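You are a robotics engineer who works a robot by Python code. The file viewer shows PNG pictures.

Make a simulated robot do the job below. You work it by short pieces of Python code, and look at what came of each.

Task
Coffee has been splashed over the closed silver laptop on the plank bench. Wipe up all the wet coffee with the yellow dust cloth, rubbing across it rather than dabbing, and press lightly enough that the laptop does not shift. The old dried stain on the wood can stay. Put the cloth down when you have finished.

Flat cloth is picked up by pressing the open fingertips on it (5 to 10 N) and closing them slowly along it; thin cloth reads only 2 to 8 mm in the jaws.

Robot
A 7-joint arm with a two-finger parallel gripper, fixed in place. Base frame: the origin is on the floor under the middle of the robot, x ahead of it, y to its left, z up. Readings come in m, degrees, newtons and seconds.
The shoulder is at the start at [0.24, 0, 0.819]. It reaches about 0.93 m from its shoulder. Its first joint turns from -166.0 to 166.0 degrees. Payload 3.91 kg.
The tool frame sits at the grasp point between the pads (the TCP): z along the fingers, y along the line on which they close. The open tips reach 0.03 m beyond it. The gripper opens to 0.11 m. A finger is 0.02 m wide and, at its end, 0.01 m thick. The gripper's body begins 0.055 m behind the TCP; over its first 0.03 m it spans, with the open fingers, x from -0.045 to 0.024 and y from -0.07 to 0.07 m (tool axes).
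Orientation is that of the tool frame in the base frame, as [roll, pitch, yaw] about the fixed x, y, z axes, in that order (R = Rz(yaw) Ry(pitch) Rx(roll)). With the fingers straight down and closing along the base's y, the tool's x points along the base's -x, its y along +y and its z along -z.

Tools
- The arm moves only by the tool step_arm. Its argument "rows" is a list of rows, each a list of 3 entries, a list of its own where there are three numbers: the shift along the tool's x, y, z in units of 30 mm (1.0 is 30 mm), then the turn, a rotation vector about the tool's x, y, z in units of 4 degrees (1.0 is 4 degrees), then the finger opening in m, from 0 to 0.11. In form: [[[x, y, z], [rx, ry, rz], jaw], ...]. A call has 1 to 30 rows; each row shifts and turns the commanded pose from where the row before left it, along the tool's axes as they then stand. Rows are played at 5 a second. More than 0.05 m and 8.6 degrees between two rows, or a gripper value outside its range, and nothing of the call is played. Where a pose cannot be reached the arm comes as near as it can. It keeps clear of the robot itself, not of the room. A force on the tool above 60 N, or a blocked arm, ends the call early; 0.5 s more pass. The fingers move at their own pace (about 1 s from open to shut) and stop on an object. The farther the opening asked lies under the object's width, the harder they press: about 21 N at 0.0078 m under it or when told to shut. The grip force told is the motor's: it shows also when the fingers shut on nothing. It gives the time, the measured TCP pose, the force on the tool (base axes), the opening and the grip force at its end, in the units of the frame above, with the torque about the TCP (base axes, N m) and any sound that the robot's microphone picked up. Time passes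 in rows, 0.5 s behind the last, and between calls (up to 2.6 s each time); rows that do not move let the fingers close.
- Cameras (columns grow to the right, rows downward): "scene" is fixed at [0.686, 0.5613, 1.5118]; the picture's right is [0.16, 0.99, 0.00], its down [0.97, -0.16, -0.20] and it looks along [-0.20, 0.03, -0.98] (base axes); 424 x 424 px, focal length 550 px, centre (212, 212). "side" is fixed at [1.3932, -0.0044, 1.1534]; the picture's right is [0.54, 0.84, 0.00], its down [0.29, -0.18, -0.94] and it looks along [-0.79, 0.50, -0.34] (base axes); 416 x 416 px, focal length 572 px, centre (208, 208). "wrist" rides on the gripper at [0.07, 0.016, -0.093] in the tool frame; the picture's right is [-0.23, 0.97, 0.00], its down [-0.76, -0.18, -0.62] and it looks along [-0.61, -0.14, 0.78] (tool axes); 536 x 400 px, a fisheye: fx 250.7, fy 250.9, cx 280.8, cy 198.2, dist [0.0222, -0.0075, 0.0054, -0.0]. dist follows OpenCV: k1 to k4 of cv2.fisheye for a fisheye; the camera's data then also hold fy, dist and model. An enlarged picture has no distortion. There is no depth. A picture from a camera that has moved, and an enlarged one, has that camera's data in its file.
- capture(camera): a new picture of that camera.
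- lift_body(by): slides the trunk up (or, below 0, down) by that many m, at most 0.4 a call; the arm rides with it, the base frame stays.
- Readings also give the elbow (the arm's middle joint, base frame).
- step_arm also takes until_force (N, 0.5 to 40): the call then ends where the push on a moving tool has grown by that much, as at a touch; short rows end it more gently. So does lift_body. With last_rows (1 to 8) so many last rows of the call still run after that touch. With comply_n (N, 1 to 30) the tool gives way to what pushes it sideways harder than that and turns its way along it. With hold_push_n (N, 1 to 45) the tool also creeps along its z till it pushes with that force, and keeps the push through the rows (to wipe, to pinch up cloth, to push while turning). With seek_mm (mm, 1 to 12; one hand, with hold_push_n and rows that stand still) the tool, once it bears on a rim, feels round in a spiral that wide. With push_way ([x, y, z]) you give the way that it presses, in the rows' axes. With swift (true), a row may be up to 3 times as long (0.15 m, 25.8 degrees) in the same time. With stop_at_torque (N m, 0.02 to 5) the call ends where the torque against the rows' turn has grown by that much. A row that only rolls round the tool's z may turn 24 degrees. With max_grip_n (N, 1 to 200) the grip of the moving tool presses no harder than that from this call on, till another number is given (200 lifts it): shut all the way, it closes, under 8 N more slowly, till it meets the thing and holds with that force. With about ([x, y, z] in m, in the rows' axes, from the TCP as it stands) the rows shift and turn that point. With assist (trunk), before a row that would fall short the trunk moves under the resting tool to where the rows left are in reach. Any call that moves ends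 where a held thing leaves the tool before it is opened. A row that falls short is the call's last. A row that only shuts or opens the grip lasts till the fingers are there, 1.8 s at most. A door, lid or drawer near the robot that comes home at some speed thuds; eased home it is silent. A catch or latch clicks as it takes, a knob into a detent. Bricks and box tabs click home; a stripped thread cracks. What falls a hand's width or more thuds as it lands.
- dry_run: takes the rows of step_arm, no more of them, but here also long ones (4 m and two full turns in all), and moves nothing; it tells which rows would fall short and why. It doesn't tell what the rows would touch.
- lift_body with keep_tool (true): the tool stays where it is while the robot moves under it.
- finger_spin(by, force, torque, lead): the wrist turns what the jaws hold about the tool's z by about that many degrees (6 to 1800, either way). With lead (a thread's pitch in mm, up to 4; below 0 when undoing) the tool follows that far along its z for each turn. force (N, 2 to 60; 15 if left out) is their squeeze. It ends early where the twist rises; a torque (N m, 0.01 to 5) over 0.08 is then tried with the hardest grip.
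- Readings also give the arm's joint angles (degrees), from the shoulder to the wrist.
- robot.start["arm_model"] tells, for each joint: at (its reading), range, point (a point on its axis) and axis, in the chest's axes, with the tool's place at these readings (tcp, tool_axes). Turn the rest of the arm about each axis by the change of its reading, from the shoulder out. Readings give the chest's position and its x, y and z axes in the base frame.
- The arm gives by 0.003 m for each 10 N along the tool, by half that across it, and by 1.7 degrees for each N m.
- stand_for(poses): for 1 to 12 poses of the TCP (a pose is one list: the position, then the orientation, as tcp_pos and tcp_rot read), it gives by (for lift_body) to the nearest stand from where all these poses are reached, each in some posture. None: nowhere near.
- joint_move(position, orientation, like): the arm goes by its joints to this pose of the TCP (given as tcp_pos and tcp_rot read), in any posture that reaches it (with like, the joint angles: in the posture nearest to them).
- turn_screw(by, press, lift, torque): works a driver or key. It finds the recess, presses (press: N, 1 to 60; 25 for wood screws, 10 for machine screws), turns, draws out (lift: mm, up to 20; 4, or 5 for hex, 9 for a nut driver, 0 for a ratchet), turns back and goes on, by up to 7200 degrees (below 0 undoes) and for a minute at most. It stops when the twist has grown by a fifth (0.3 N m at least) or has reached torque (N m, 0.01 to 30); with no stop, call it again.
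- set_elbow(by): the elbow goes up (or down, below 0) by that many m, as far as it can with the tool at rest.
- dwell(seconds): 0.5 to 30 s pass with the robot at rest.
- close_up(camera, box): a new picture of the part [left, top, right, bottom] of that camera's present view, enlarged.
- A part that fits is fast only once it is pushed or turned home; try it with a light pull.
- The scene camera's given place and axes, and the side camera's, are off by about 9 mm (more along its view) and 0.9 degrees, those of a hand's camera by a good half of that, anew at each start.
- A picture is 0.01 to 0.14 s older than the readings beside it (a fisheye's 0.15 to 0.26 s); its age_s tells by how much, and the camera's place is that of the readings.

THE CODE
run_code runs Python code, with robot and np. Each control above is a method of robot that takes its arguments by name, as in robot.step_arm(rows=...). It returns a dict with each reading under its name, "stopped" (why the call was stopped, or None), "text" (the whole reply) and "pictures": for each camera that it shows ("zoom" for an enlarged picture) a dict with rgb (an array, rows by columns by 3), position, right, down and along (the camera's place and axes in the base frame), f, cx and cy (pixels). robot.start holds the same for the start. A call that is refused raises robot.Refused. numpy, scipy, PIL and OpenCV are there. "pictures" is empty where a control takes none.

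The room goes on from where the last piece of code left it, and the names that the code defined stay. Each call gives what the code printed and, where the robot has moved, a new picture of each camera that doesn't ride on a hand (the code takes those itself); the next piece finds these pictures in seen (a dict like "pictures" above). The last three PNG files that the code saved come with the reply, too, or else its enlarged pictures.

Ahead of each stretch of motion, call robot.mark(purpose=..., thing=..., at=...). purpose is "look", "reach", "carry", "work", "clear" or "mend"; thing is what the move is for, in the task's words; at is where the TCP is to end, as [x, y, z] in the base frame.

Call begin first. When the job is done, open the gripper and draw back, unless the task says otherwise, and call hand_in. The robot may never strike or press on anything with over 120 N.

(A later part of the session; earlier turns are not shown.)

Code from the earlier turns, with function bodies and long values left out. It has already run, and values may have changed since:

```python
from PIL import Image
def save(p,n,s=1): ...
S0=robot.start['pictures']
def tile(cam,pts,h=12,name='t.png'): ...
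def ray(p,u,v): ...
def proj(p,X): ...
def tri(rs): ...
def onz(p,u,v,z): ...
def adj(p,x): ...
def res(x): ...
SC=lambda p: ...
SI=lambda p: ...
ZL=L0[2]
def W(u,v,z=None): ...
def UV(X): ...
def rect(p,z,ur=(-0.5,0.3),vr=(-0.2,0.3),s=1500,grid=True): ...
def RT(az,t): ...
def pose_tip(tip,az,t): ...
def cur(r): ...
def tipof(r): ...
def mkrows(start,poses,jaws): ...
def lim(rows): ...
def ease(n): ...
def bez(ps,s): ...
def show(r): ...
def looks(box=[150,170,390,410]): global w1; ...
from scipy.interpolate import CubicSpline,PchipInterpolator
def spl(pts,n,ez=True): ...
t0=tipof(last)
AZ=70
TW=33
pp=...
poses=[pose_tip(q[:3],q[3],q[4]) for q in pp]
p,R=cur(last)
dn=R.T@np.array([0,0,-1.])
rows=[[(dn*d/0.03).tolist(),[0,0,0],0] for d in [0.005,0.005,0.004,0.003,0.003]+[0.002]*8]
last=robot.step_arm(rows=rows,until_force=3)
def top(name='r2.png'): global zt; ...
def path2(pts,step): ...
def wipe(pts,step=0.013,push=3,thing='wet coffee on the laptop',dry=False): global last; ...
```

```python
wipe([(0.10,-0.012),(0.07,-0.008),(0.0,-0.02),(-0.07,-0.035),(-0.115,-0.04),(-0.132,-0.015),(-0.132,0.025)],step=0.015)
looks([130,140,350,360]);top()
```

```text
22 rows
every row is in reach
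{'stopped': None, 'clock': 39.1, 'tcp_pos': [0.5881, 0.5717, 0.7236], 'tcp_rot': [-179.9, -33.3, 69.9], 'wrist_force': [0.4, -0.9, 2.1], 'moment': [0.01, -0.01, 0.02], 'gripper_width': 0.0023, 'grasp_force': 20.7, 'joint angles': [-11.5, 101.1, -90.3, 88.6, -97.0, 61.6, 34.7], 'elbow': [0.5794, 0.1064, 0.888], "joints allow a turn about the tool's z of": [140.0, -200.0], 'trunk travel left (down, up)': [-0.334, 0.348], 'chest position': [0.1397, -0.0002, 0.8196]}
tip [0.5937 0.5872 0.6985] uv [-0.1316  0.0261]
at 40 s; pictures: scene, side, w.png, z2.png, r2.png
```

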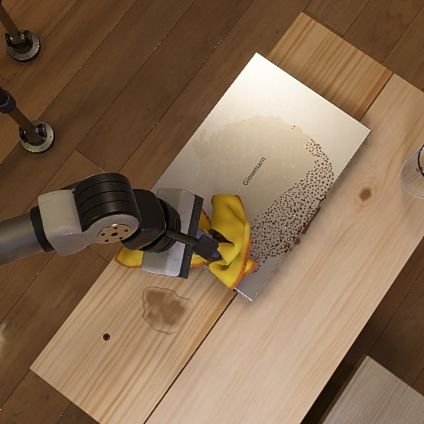

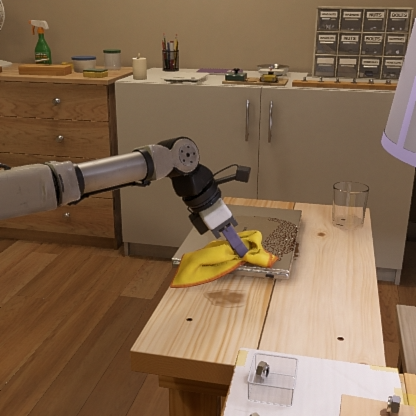

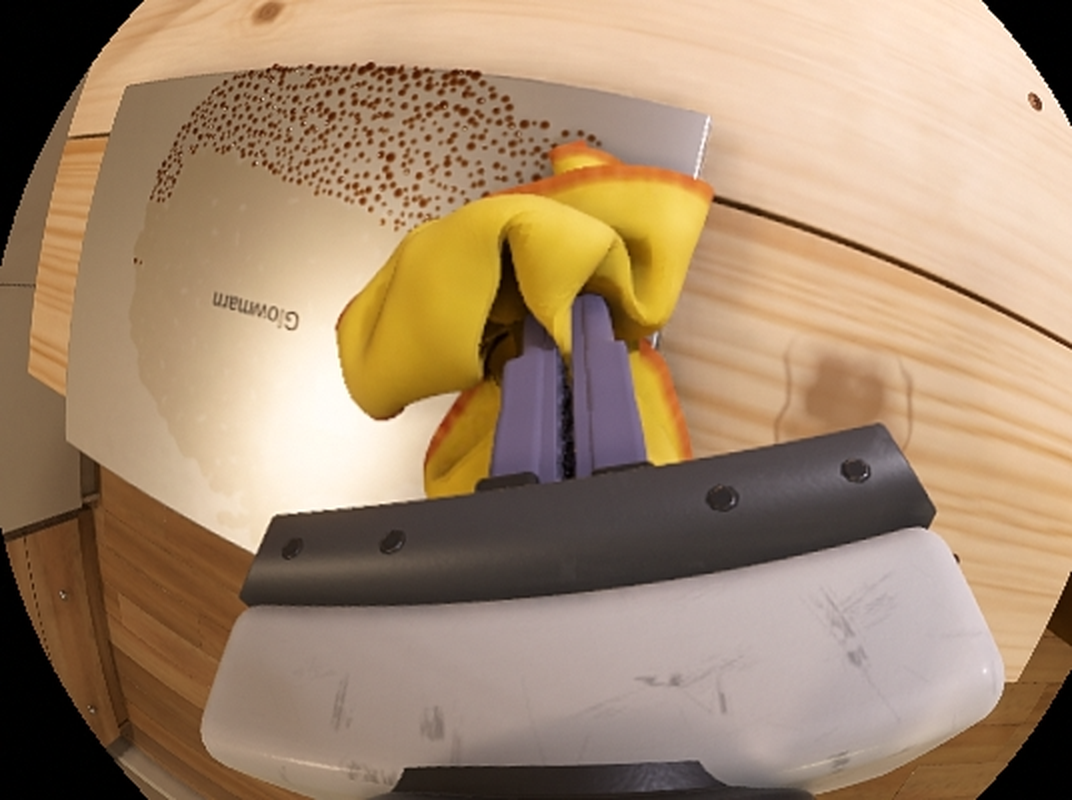

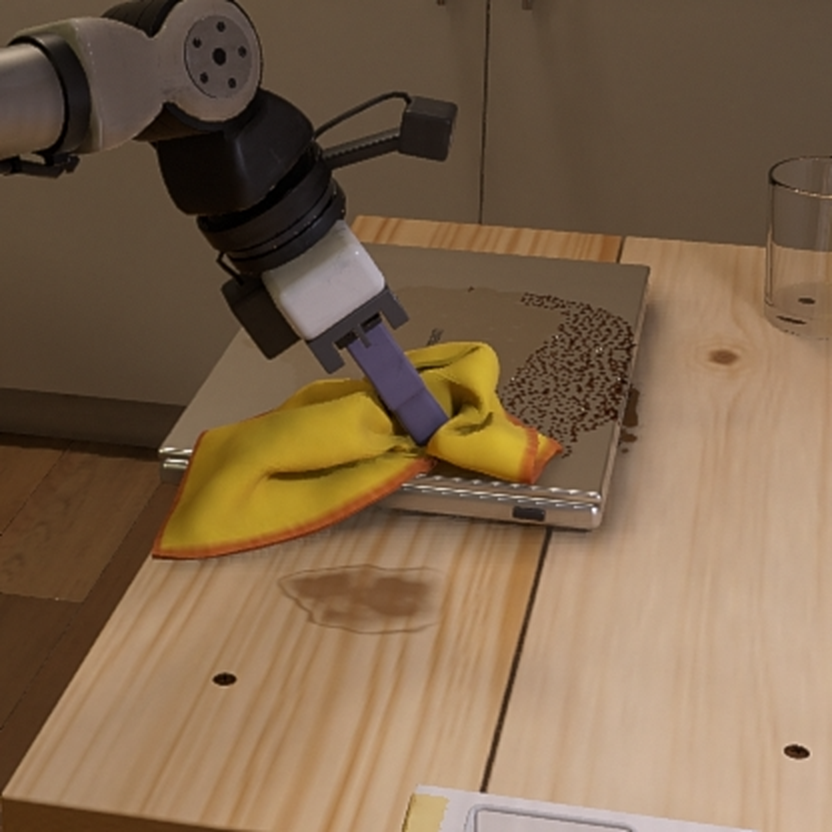

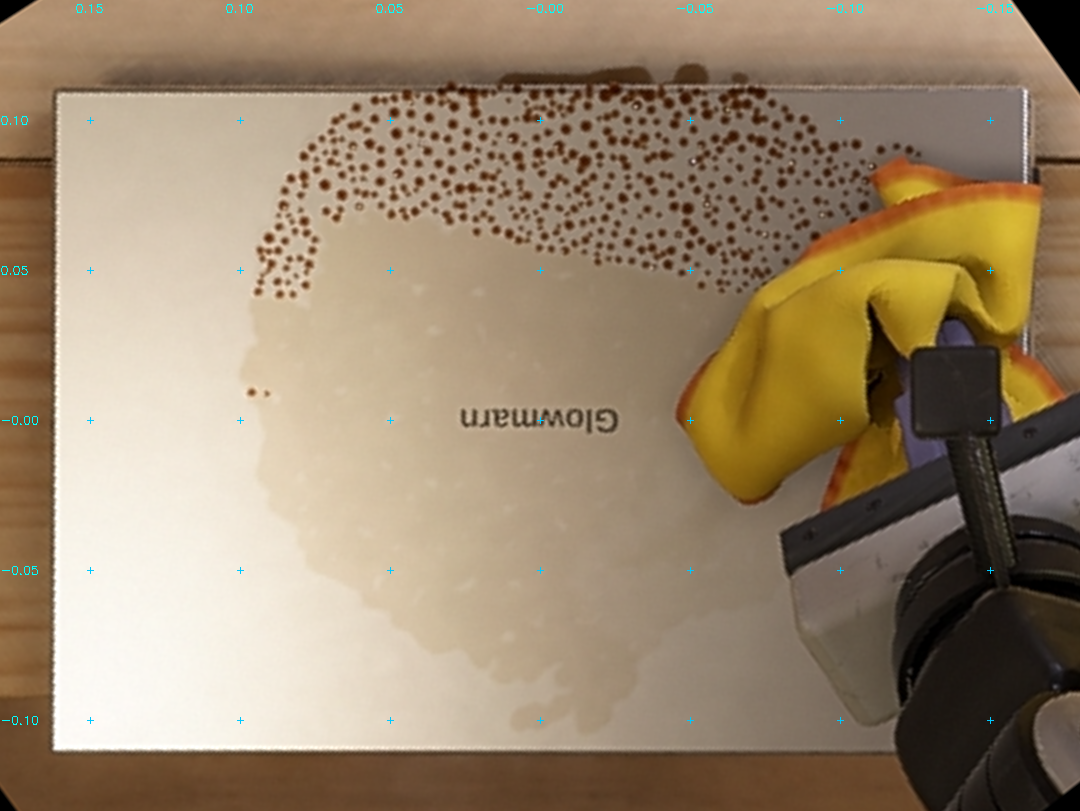

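```python
wipe([(-0.128,0.055),(-0.105,0.066),(-0.04,0.052),(0.03,0.038),(0.075,0.016),(0.10,0.014),(0.108,0.04),(0.102,0.07)],step=0.015)
looks([150,140,390,380]);top()
```

```text
23 rows
every row is in reach
{'stopped': None, 'clock': 45.1, 'tcp_pos': [0.455, 0.7676, 0.7236], 'tcp_rot': [-179.9, -33.3, 69.9], 'wrist_force': [-0.5, 0.7, 3.3], 'moment': [-0.01, 0.01, 0.02], 'gripper_width': 0.0023, 'grasp_force': 21.3, 'joint angles': [-51.7, 98.4, -93.6, 46.6, -98.1, 64.1, 31.6], 'elbow': [0.4327, 0.3027, 0.8697], "joints allow a turn about the tool's z of": [140.0, -200.0], 'trunk travel left (down, up)': [-0.334, 0.348], 'chest position': [0.1397, -0.0002, 0.8197]}
tip [0.4606 0.7831 0.6985] uv [0.1012 0.0694]
at 45 s; pictures: scene, side, w.png, z2.png, r2.png
```

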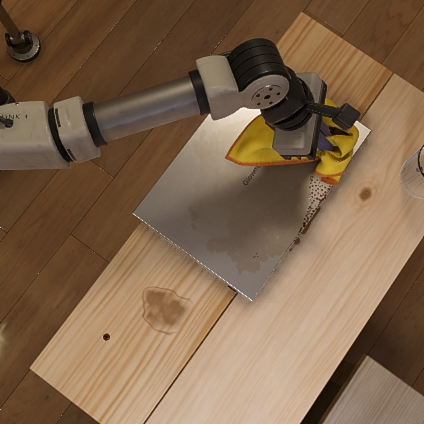

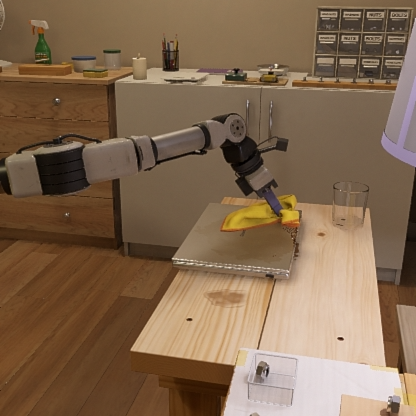

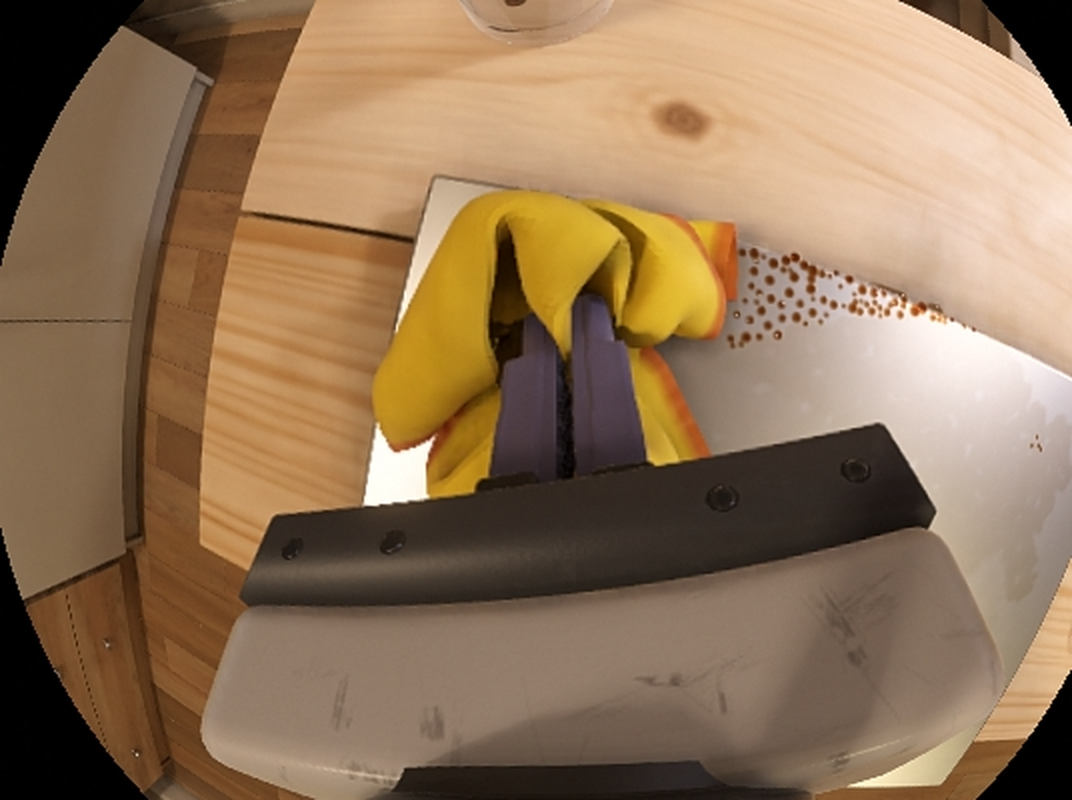

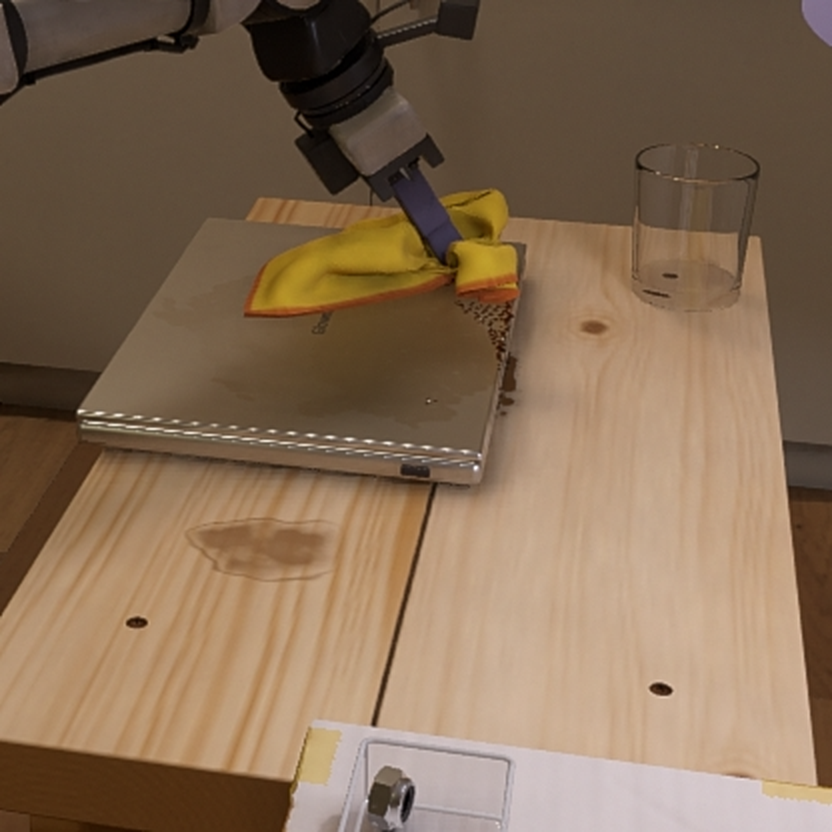

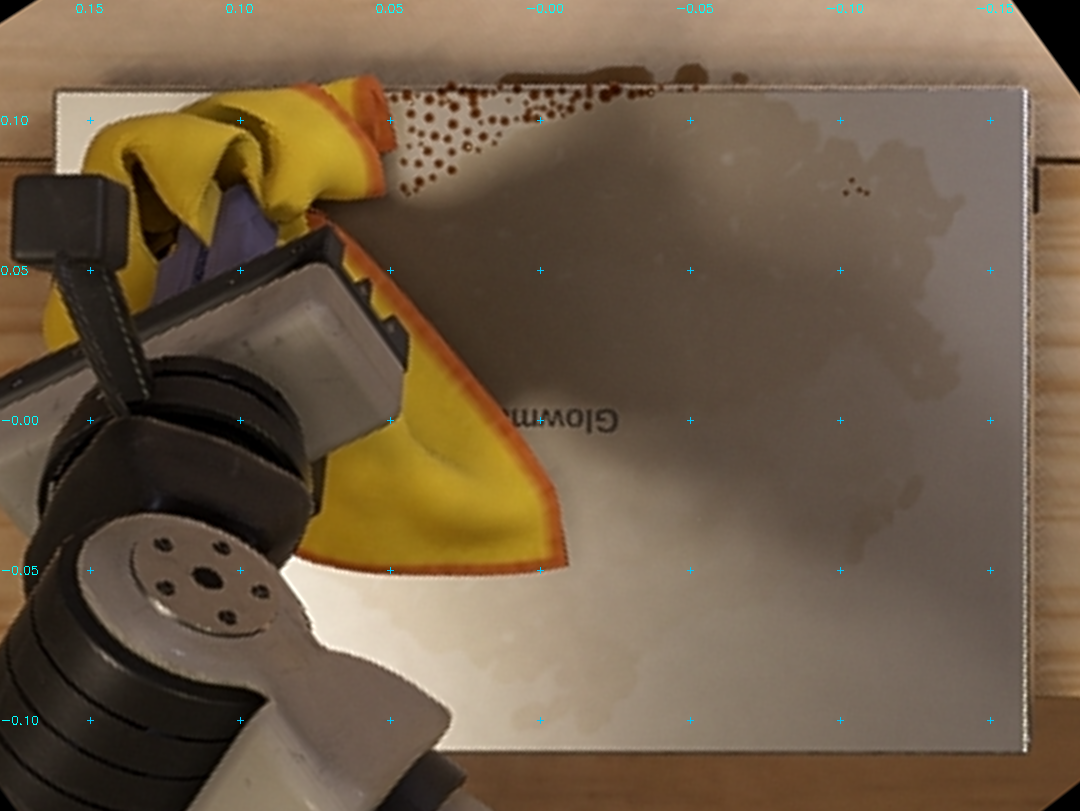

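```python
wipe([(0.088,0.09),(0.055,0.098),(0.0,0.10),(-0.055,0.098),(-0.09,0.08),(-0.135,0.072)],step=0.013)
looks([150,140,390,380]);top()
```

```text
21 rows
every row is in reach
{'stopped': None, 'clock': 49.8, 'tcp_pos': [0.6216, 0.6034, 0.7235], 'tcp_rot': [-179.9, -33.4, 70.1], 'wrist_force': [-0.2, 1.1, 2.1], 'moment': [0.03, 0.0, 0.03], 'gripper_width': 0.0023, 'grasp_force': 21.2, 'joint angles': [-16.7, 99.1, -90.1, 76.5, -95.3, 61.6, 26.6], 'elbow': [0.5713, 0.1403, 0.8765], "joints allow a turn about the tool's z of": [150.0, -190.0], 'trunk travel left (down, up)': [-0.334, 0.348], 'chest position': [0.1397, -0.0002, 0.8196]}
tip [0.6272 0.6189 0.6985] uv [-0.1326  0.0722]
at 50 s; pictures: scene, side, w.png, z2.png, r2.png
```

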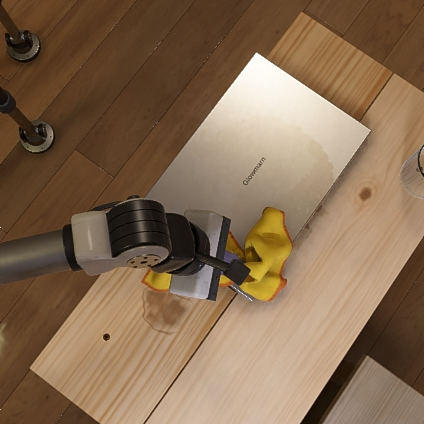

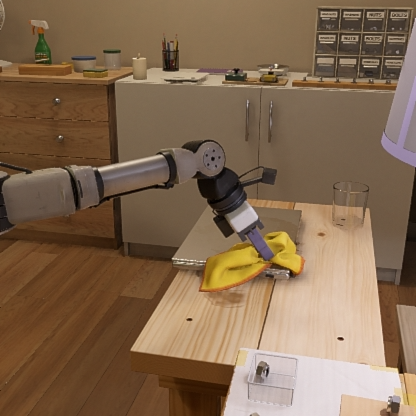

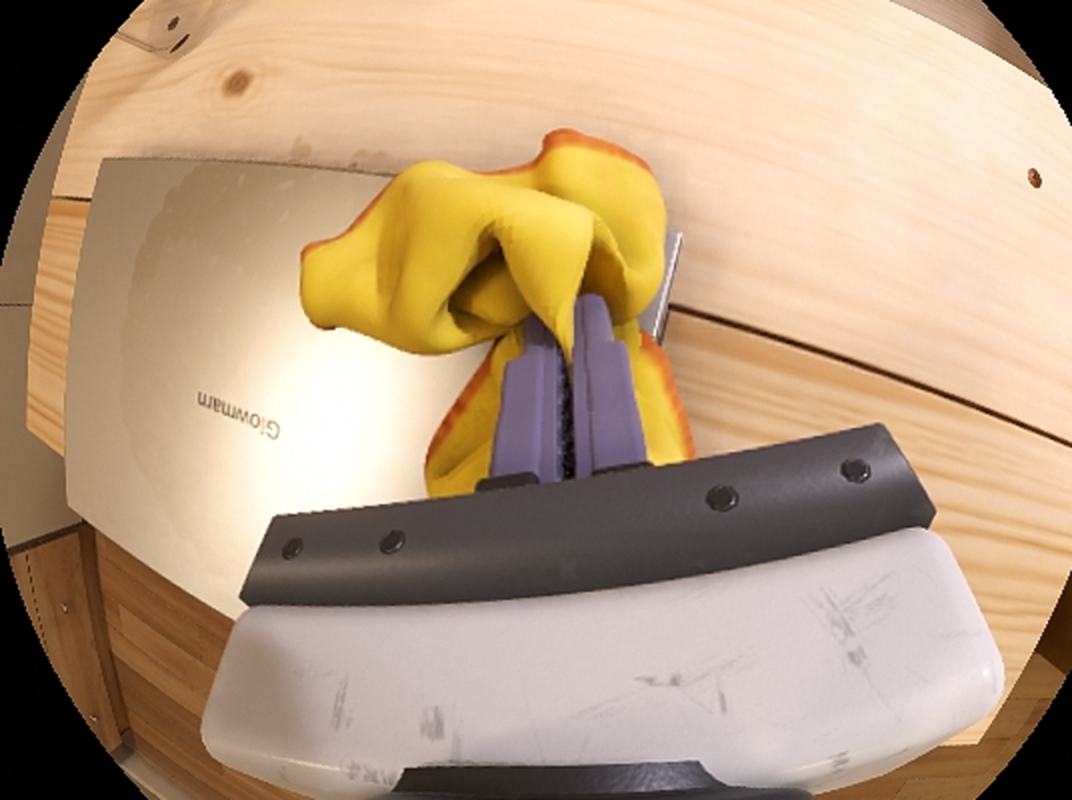

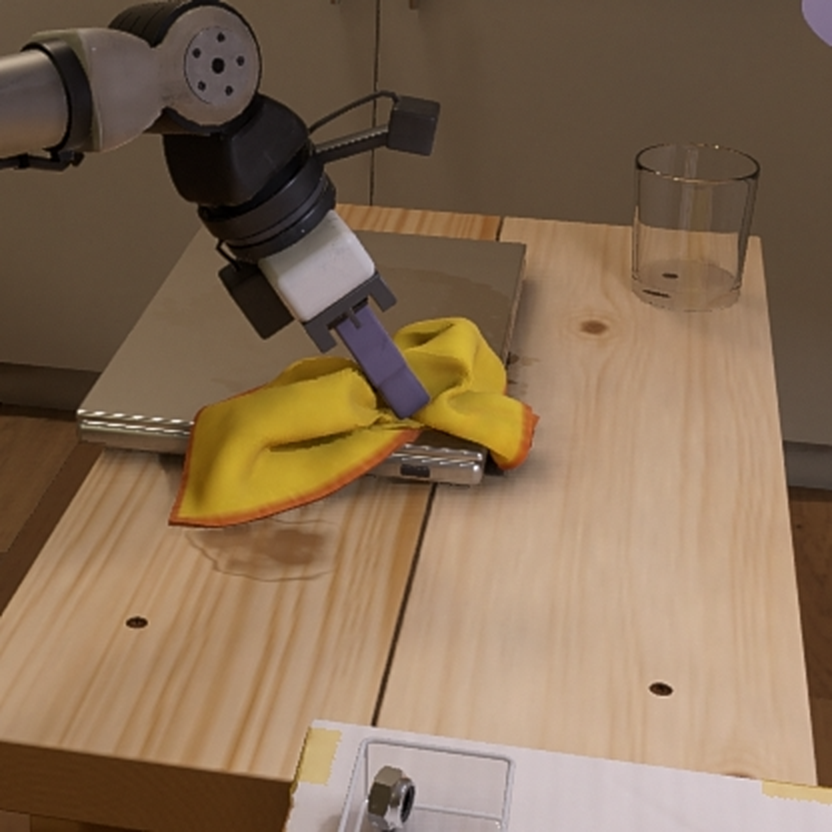

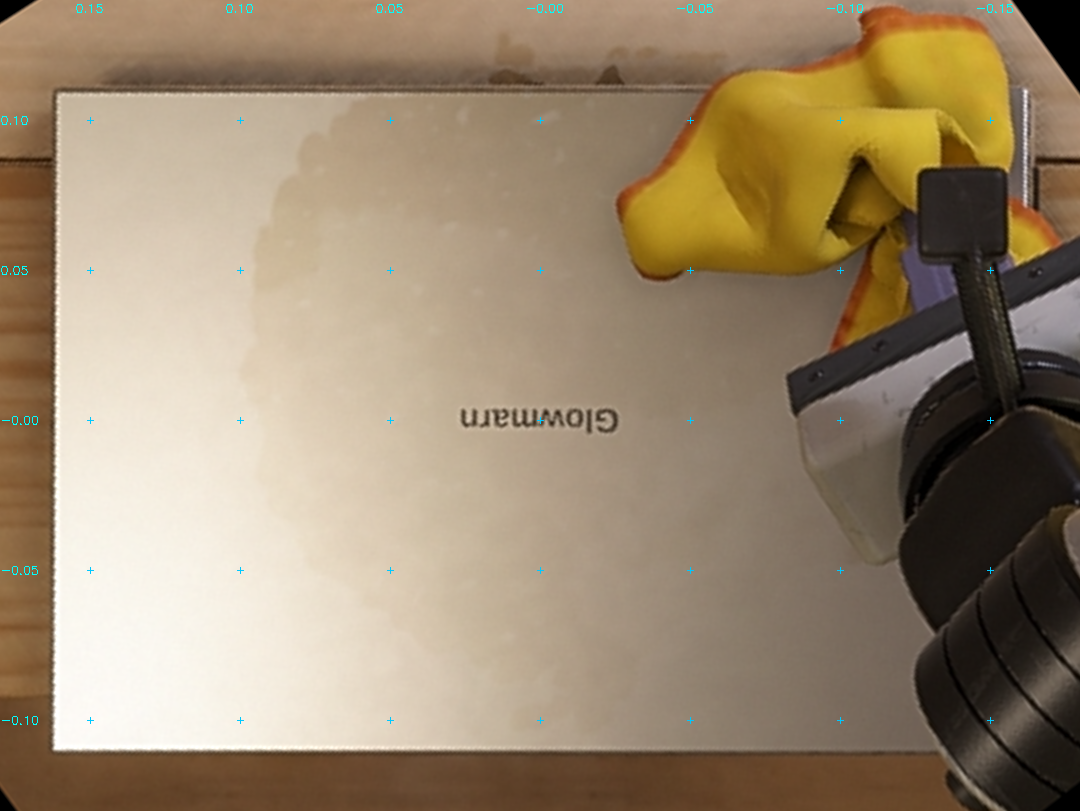

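```python
def edge():
    save(robot.close_up(camera='scene',box=[280,175,350,245])['pictures']['zoom'],'a.png',2)
    save(robot.close_up(camera='side',box=[275,220,325,270])['pictures']['zoom'],'b.png',2)
edge()
save(robot.close_up(camera='wrist',box=[130,45,220,113])['pictures']['zoom'],'c.png',2)
```

```text
at 50 s; pictures: a.png, b.png, c.png
```

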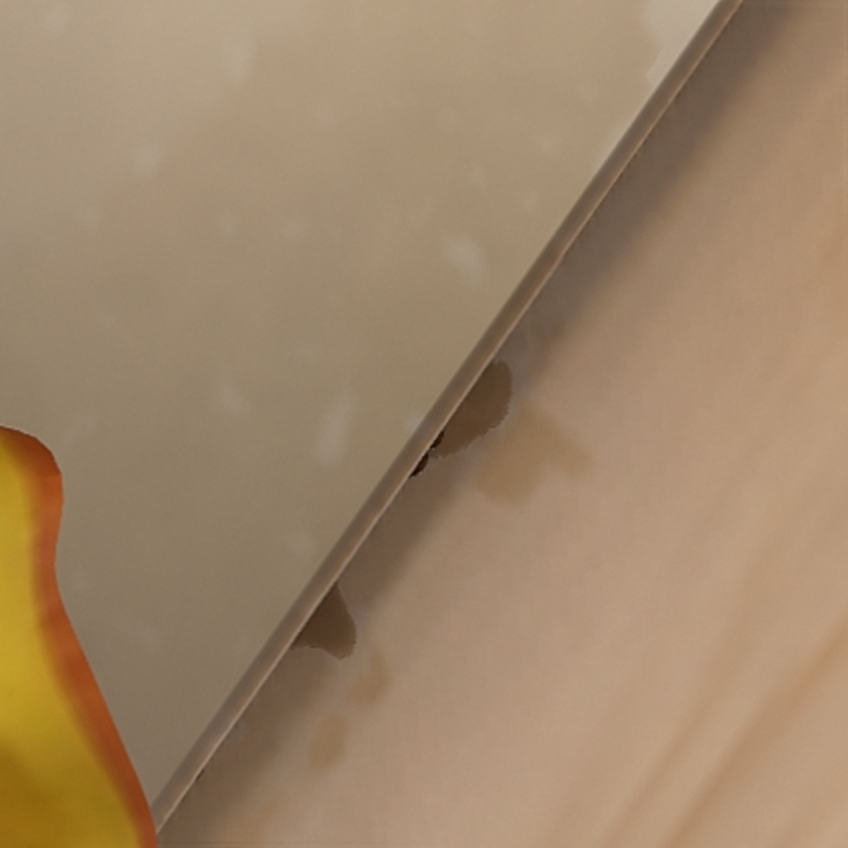

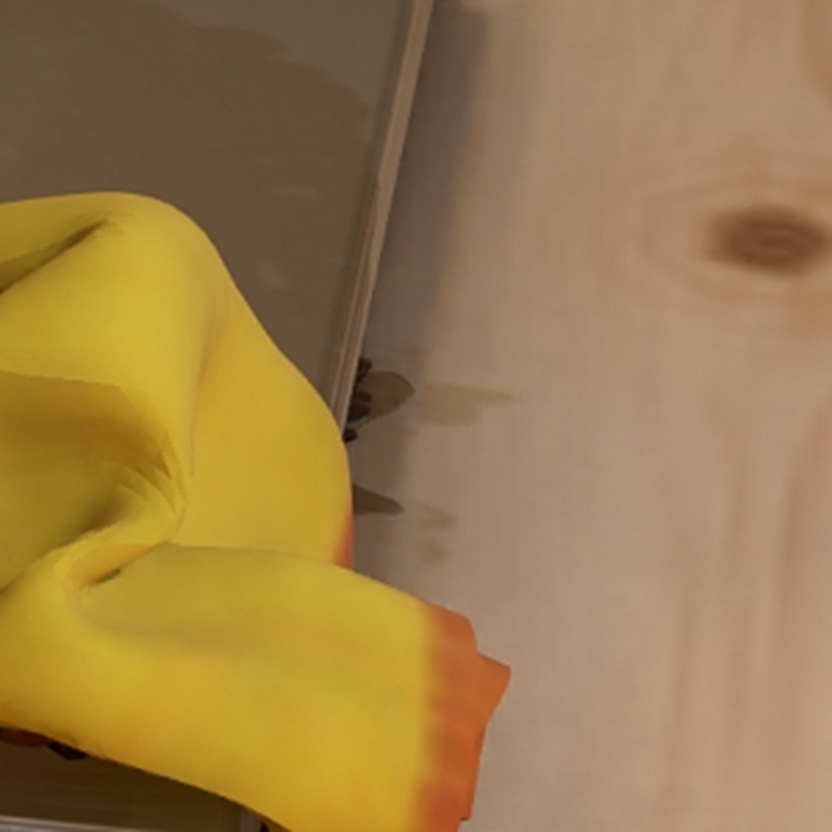

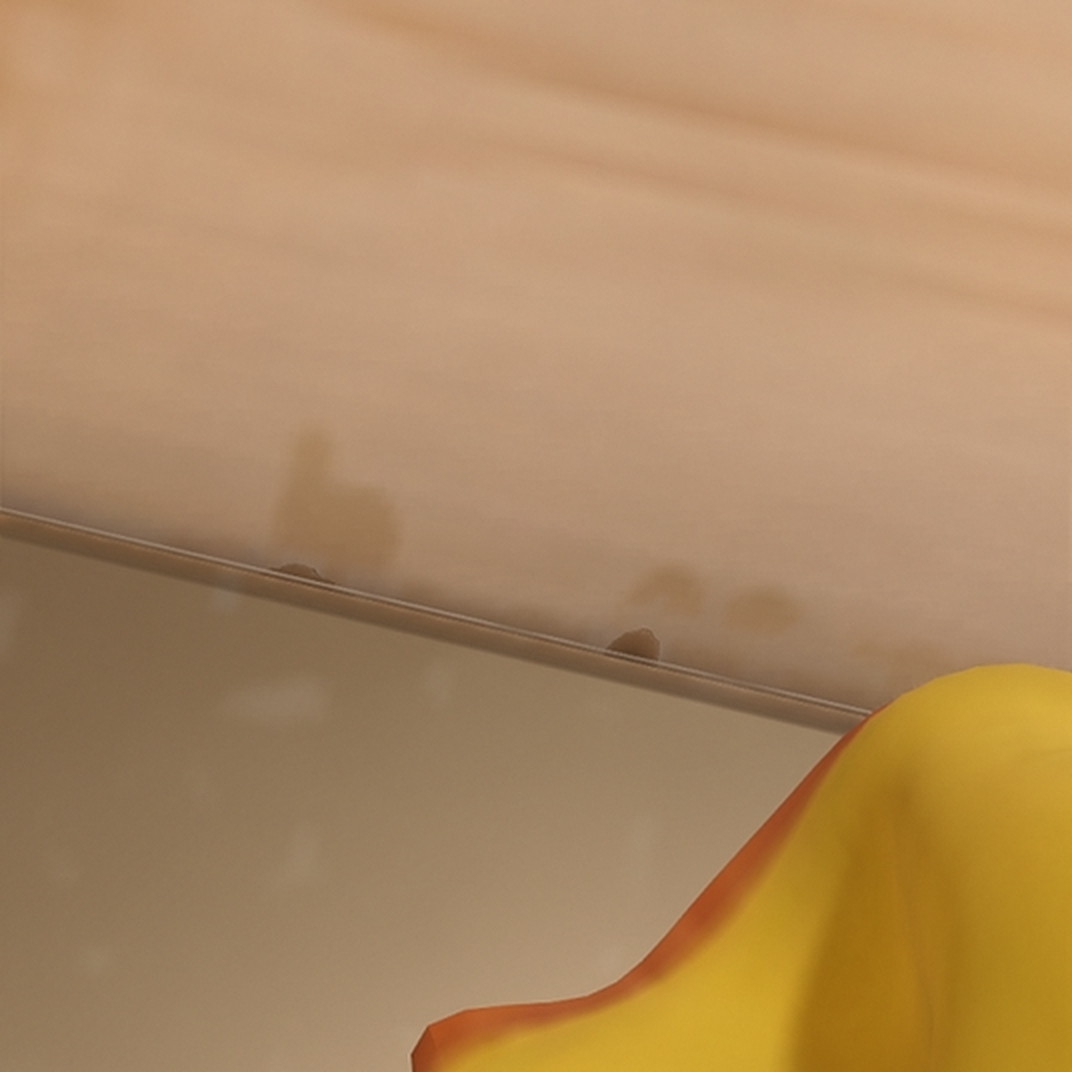

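```python
wipe([(-0.115,0.094),(-0.08,0.103),(-0.03,0.101),(0.02,0.097),(0.08,0.09)],step=0.011,thing='wet coffee at the edge of the laptop')
edge();top()
```

```text
22 rows
every row is in reach
{'stopped': None, 'clock': 54.8, 'tcp_pos': [0.4871, 0.7653, 0.7239], 'tcp_rot': [179.9, -33.3, 70.0], 'wrist_force': [0.8, -0.5, 2.9], 'moment': [-0.03, -0.06, -0.02], 'gripper_width': 0.0023, 'grasp_force': 21.4, 'joint angles': [-51.1, 97.9, -93.1, 42.6, -96.8, 63.5, 26.7], 'elbow': [0.4383, 0.3019, 0.87], "joints allow a turn about the tool's z of": [140.0, -190.0], 'trunk travel left (down, up)': [-0.334, 0.348], 'chest position': [0.1397, -0.0002, 0.8196]}
tip [0.4928 0.7808 0.6988] uv [0.0769 0.0907]
at 55 s; pictures: scene, side, a.png, b.png, r2.png
```

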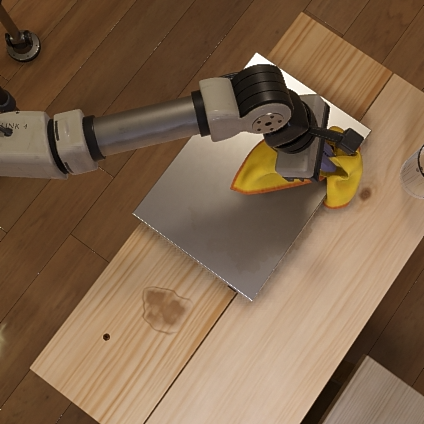

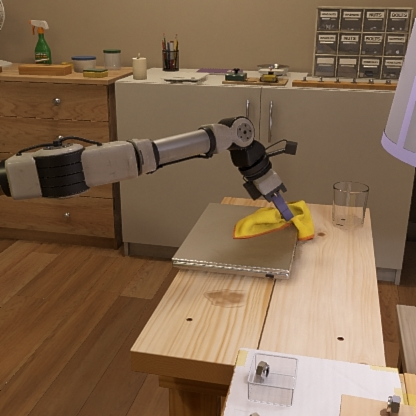

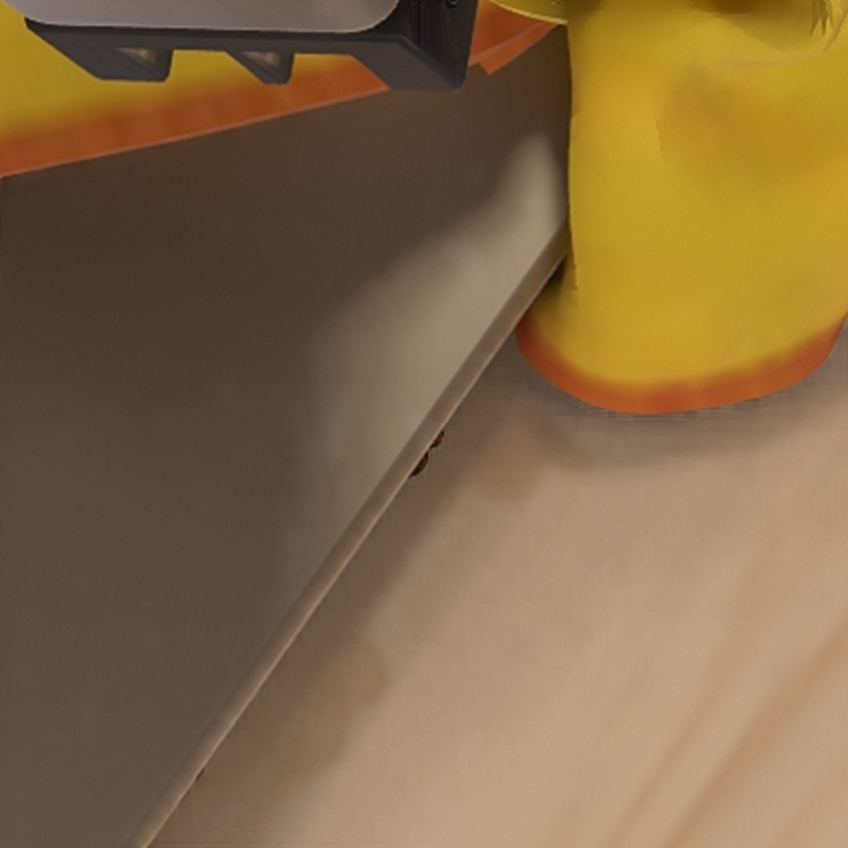

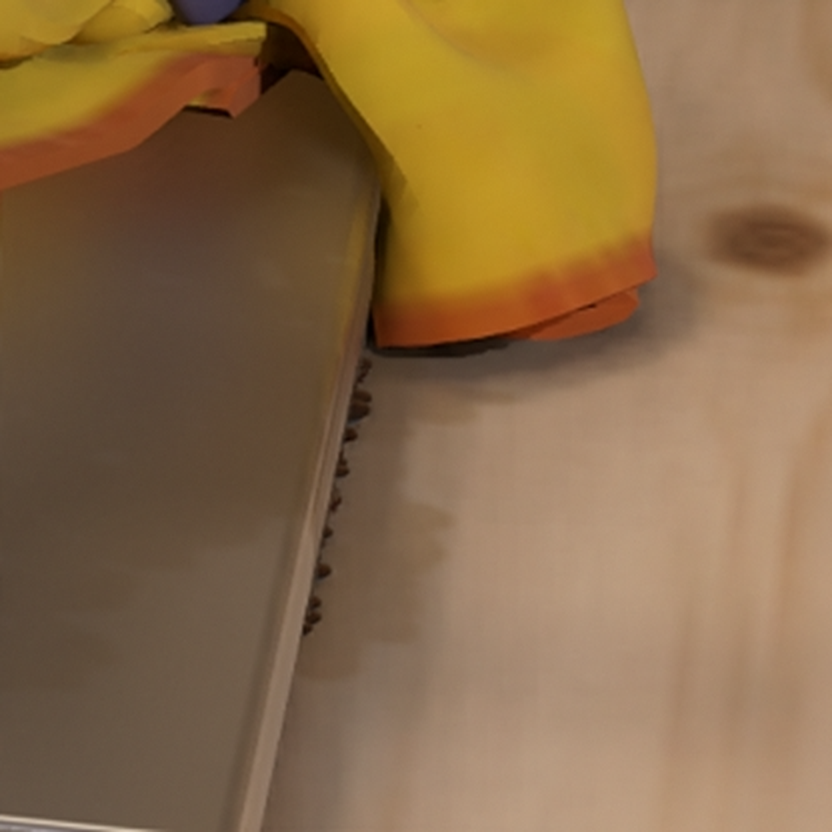

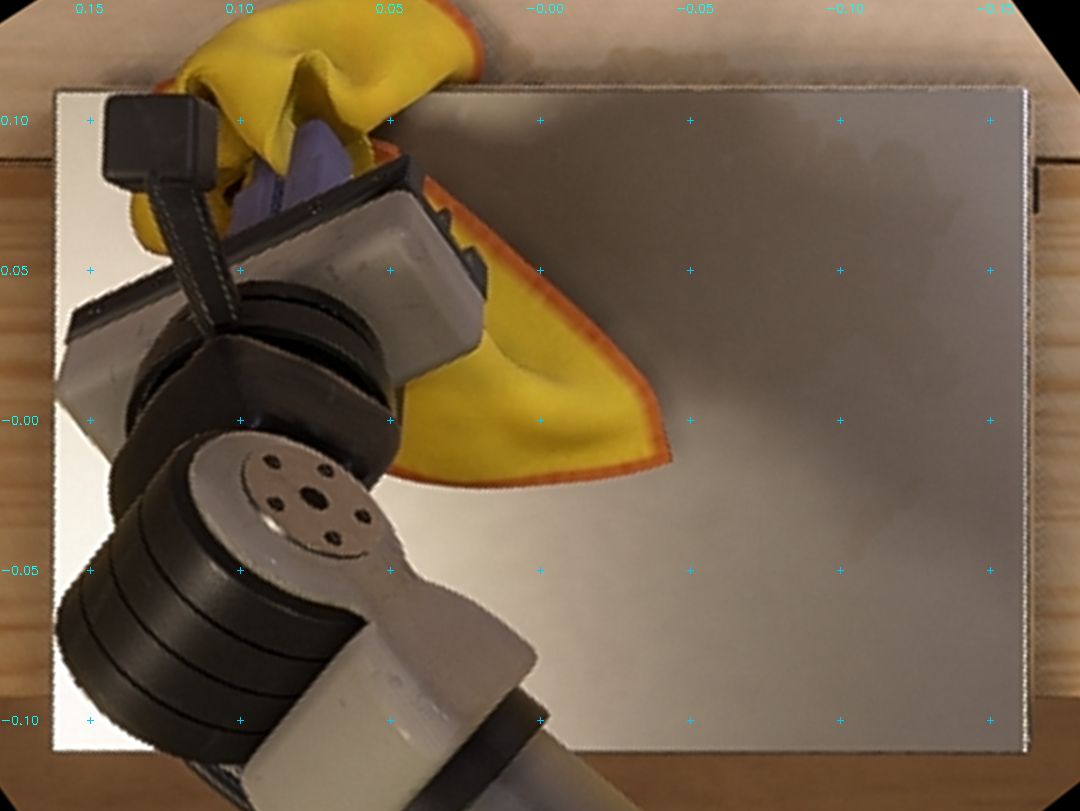

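```python
sc=SC(S0['scene']);si=SI(S0['side'])
X,e=tri([ray(sc,280+420*70/848,175+465*70/848),ray(si,275+358*50/832,220+410*50/832)]);print(X,e,UV(X))
for q in[(364,368),(358,410),(349,435),(342,468),(335,500),(328,533),(323,570),(314,605),(308,628)]:
    print(UV(onz(si,275+q[0]*50/832,220+q[1]*50/832,X[2])))
save(robot.close_up(camera='side',box=[283,238,307,262])['pictures']['zoom'],'b.png',2)
save(robot.close_up(camera='scene',box=[290,205,326,241])['pictures']['zoom'],'a.png',2)
save(robot.capture(camera='wrist')['pictures']['wrist'],'w.png',2)
```

```text
[0.5584 0.7458 0.666 ] [0.0004, 0.0004] [0.0059 0.1127]
[0.0193 0.1119]
[0.0058 0.1123]
[-0.0023  0.1118]
[-0.0127  0.1118]
[-0.0226  0.1117]
[-0.0326  0.1117]
[-0.0436  0.112 ]
[-0.054   0.1118]
[-0.0607  0.1116]
at 55 s; pictures: b.png, a.png, w.png
```

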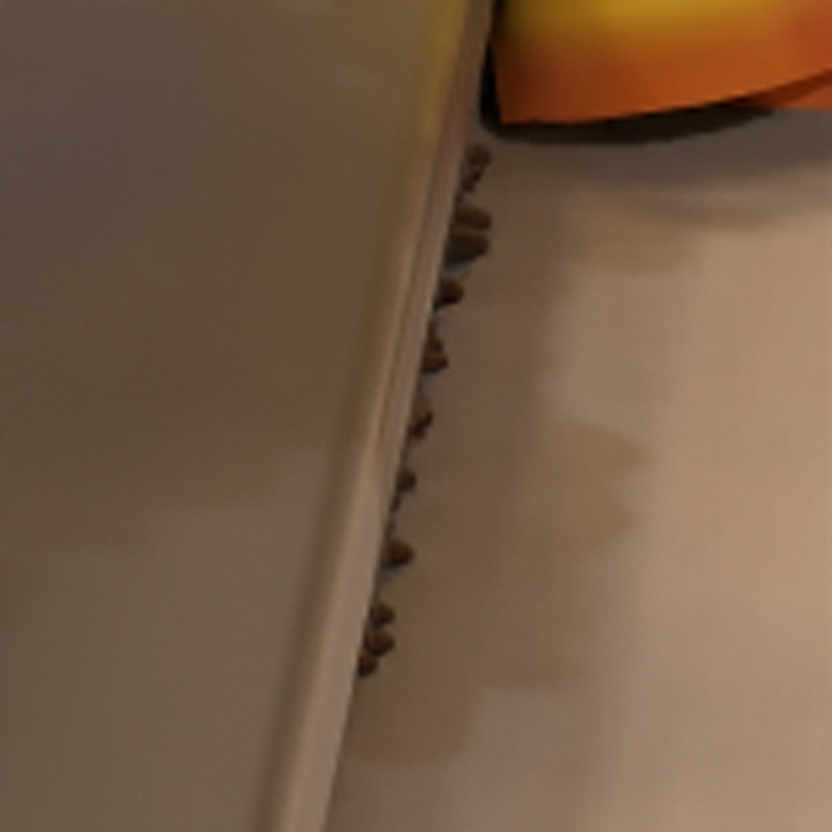

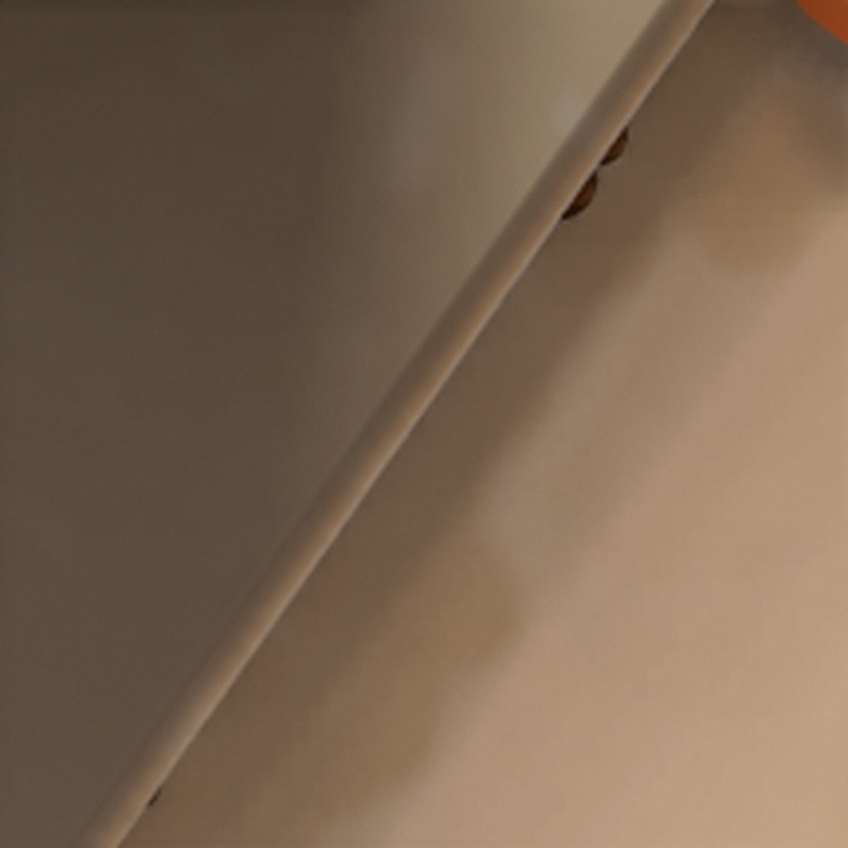

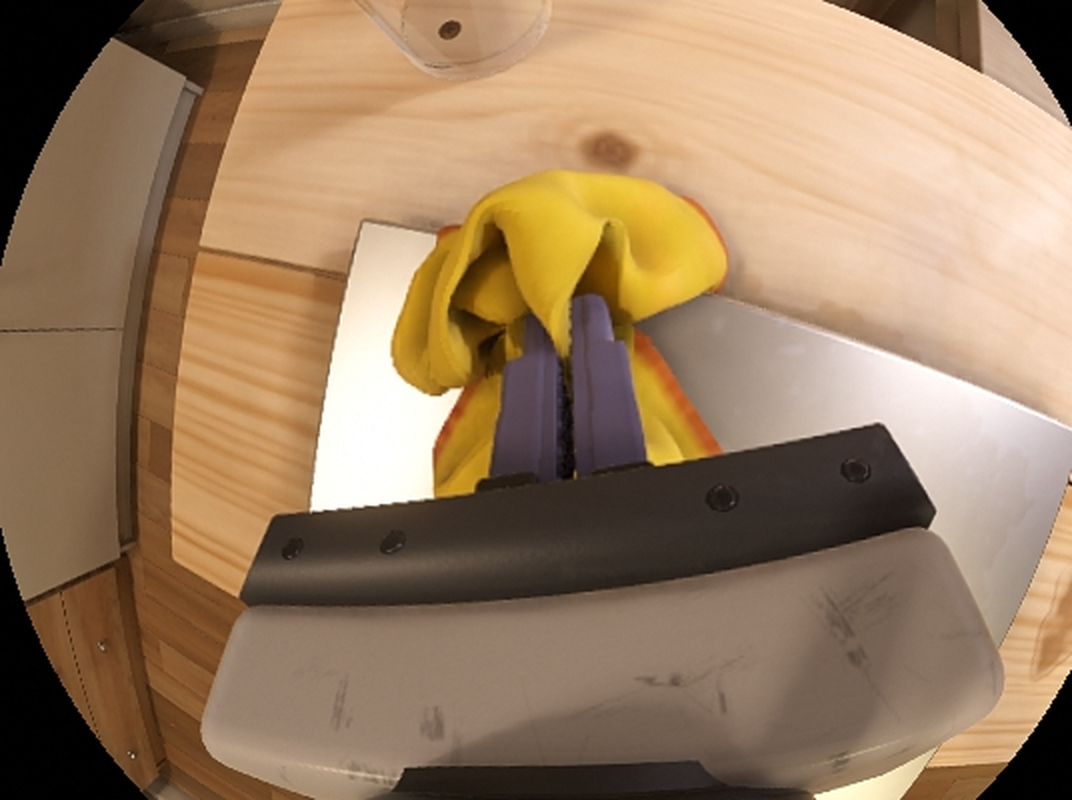

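```python
wipe([(0.05,0.089),(0.0,0.088),(-0.04,0.089),(-0.085,0.092)],step=0.007,thing='wet coffee at the edge of the laptop')
edge();top()
```

```text
25 rows
every row is in reach
{'stopped': None, 'clock': 60.3, 'tcp_pos': [0.6018, 0.6516, 0.7239], 'tcp_rot': [-180.0, -33.2, 70.0], 'wrist_force': [-1.0, 0.9, 2.4], 'moment': [0.02, 0.04, 0.03], 'gripper_width': 0.0023, 'grasp_force': 20.8, 'joint angles': [-25.6, 98.8, -91.0, 67.1, -95.3, 62.0, 26.0], 'elbow': [0.5466, 0.1835, 0.8749], "joints allow a turn about the tool's z of": [150.0, -190.0], 'trunk travel left (down, up)': [-0.334, 0.348], 'chest position': [0.1397, -0.0002, 0.8196]}
tip [0.6074 0.667  0.6988] uv [-0.0845  0.0921]
at 60 s; pictures: scene, side, a.png, b.png, r2.png
```

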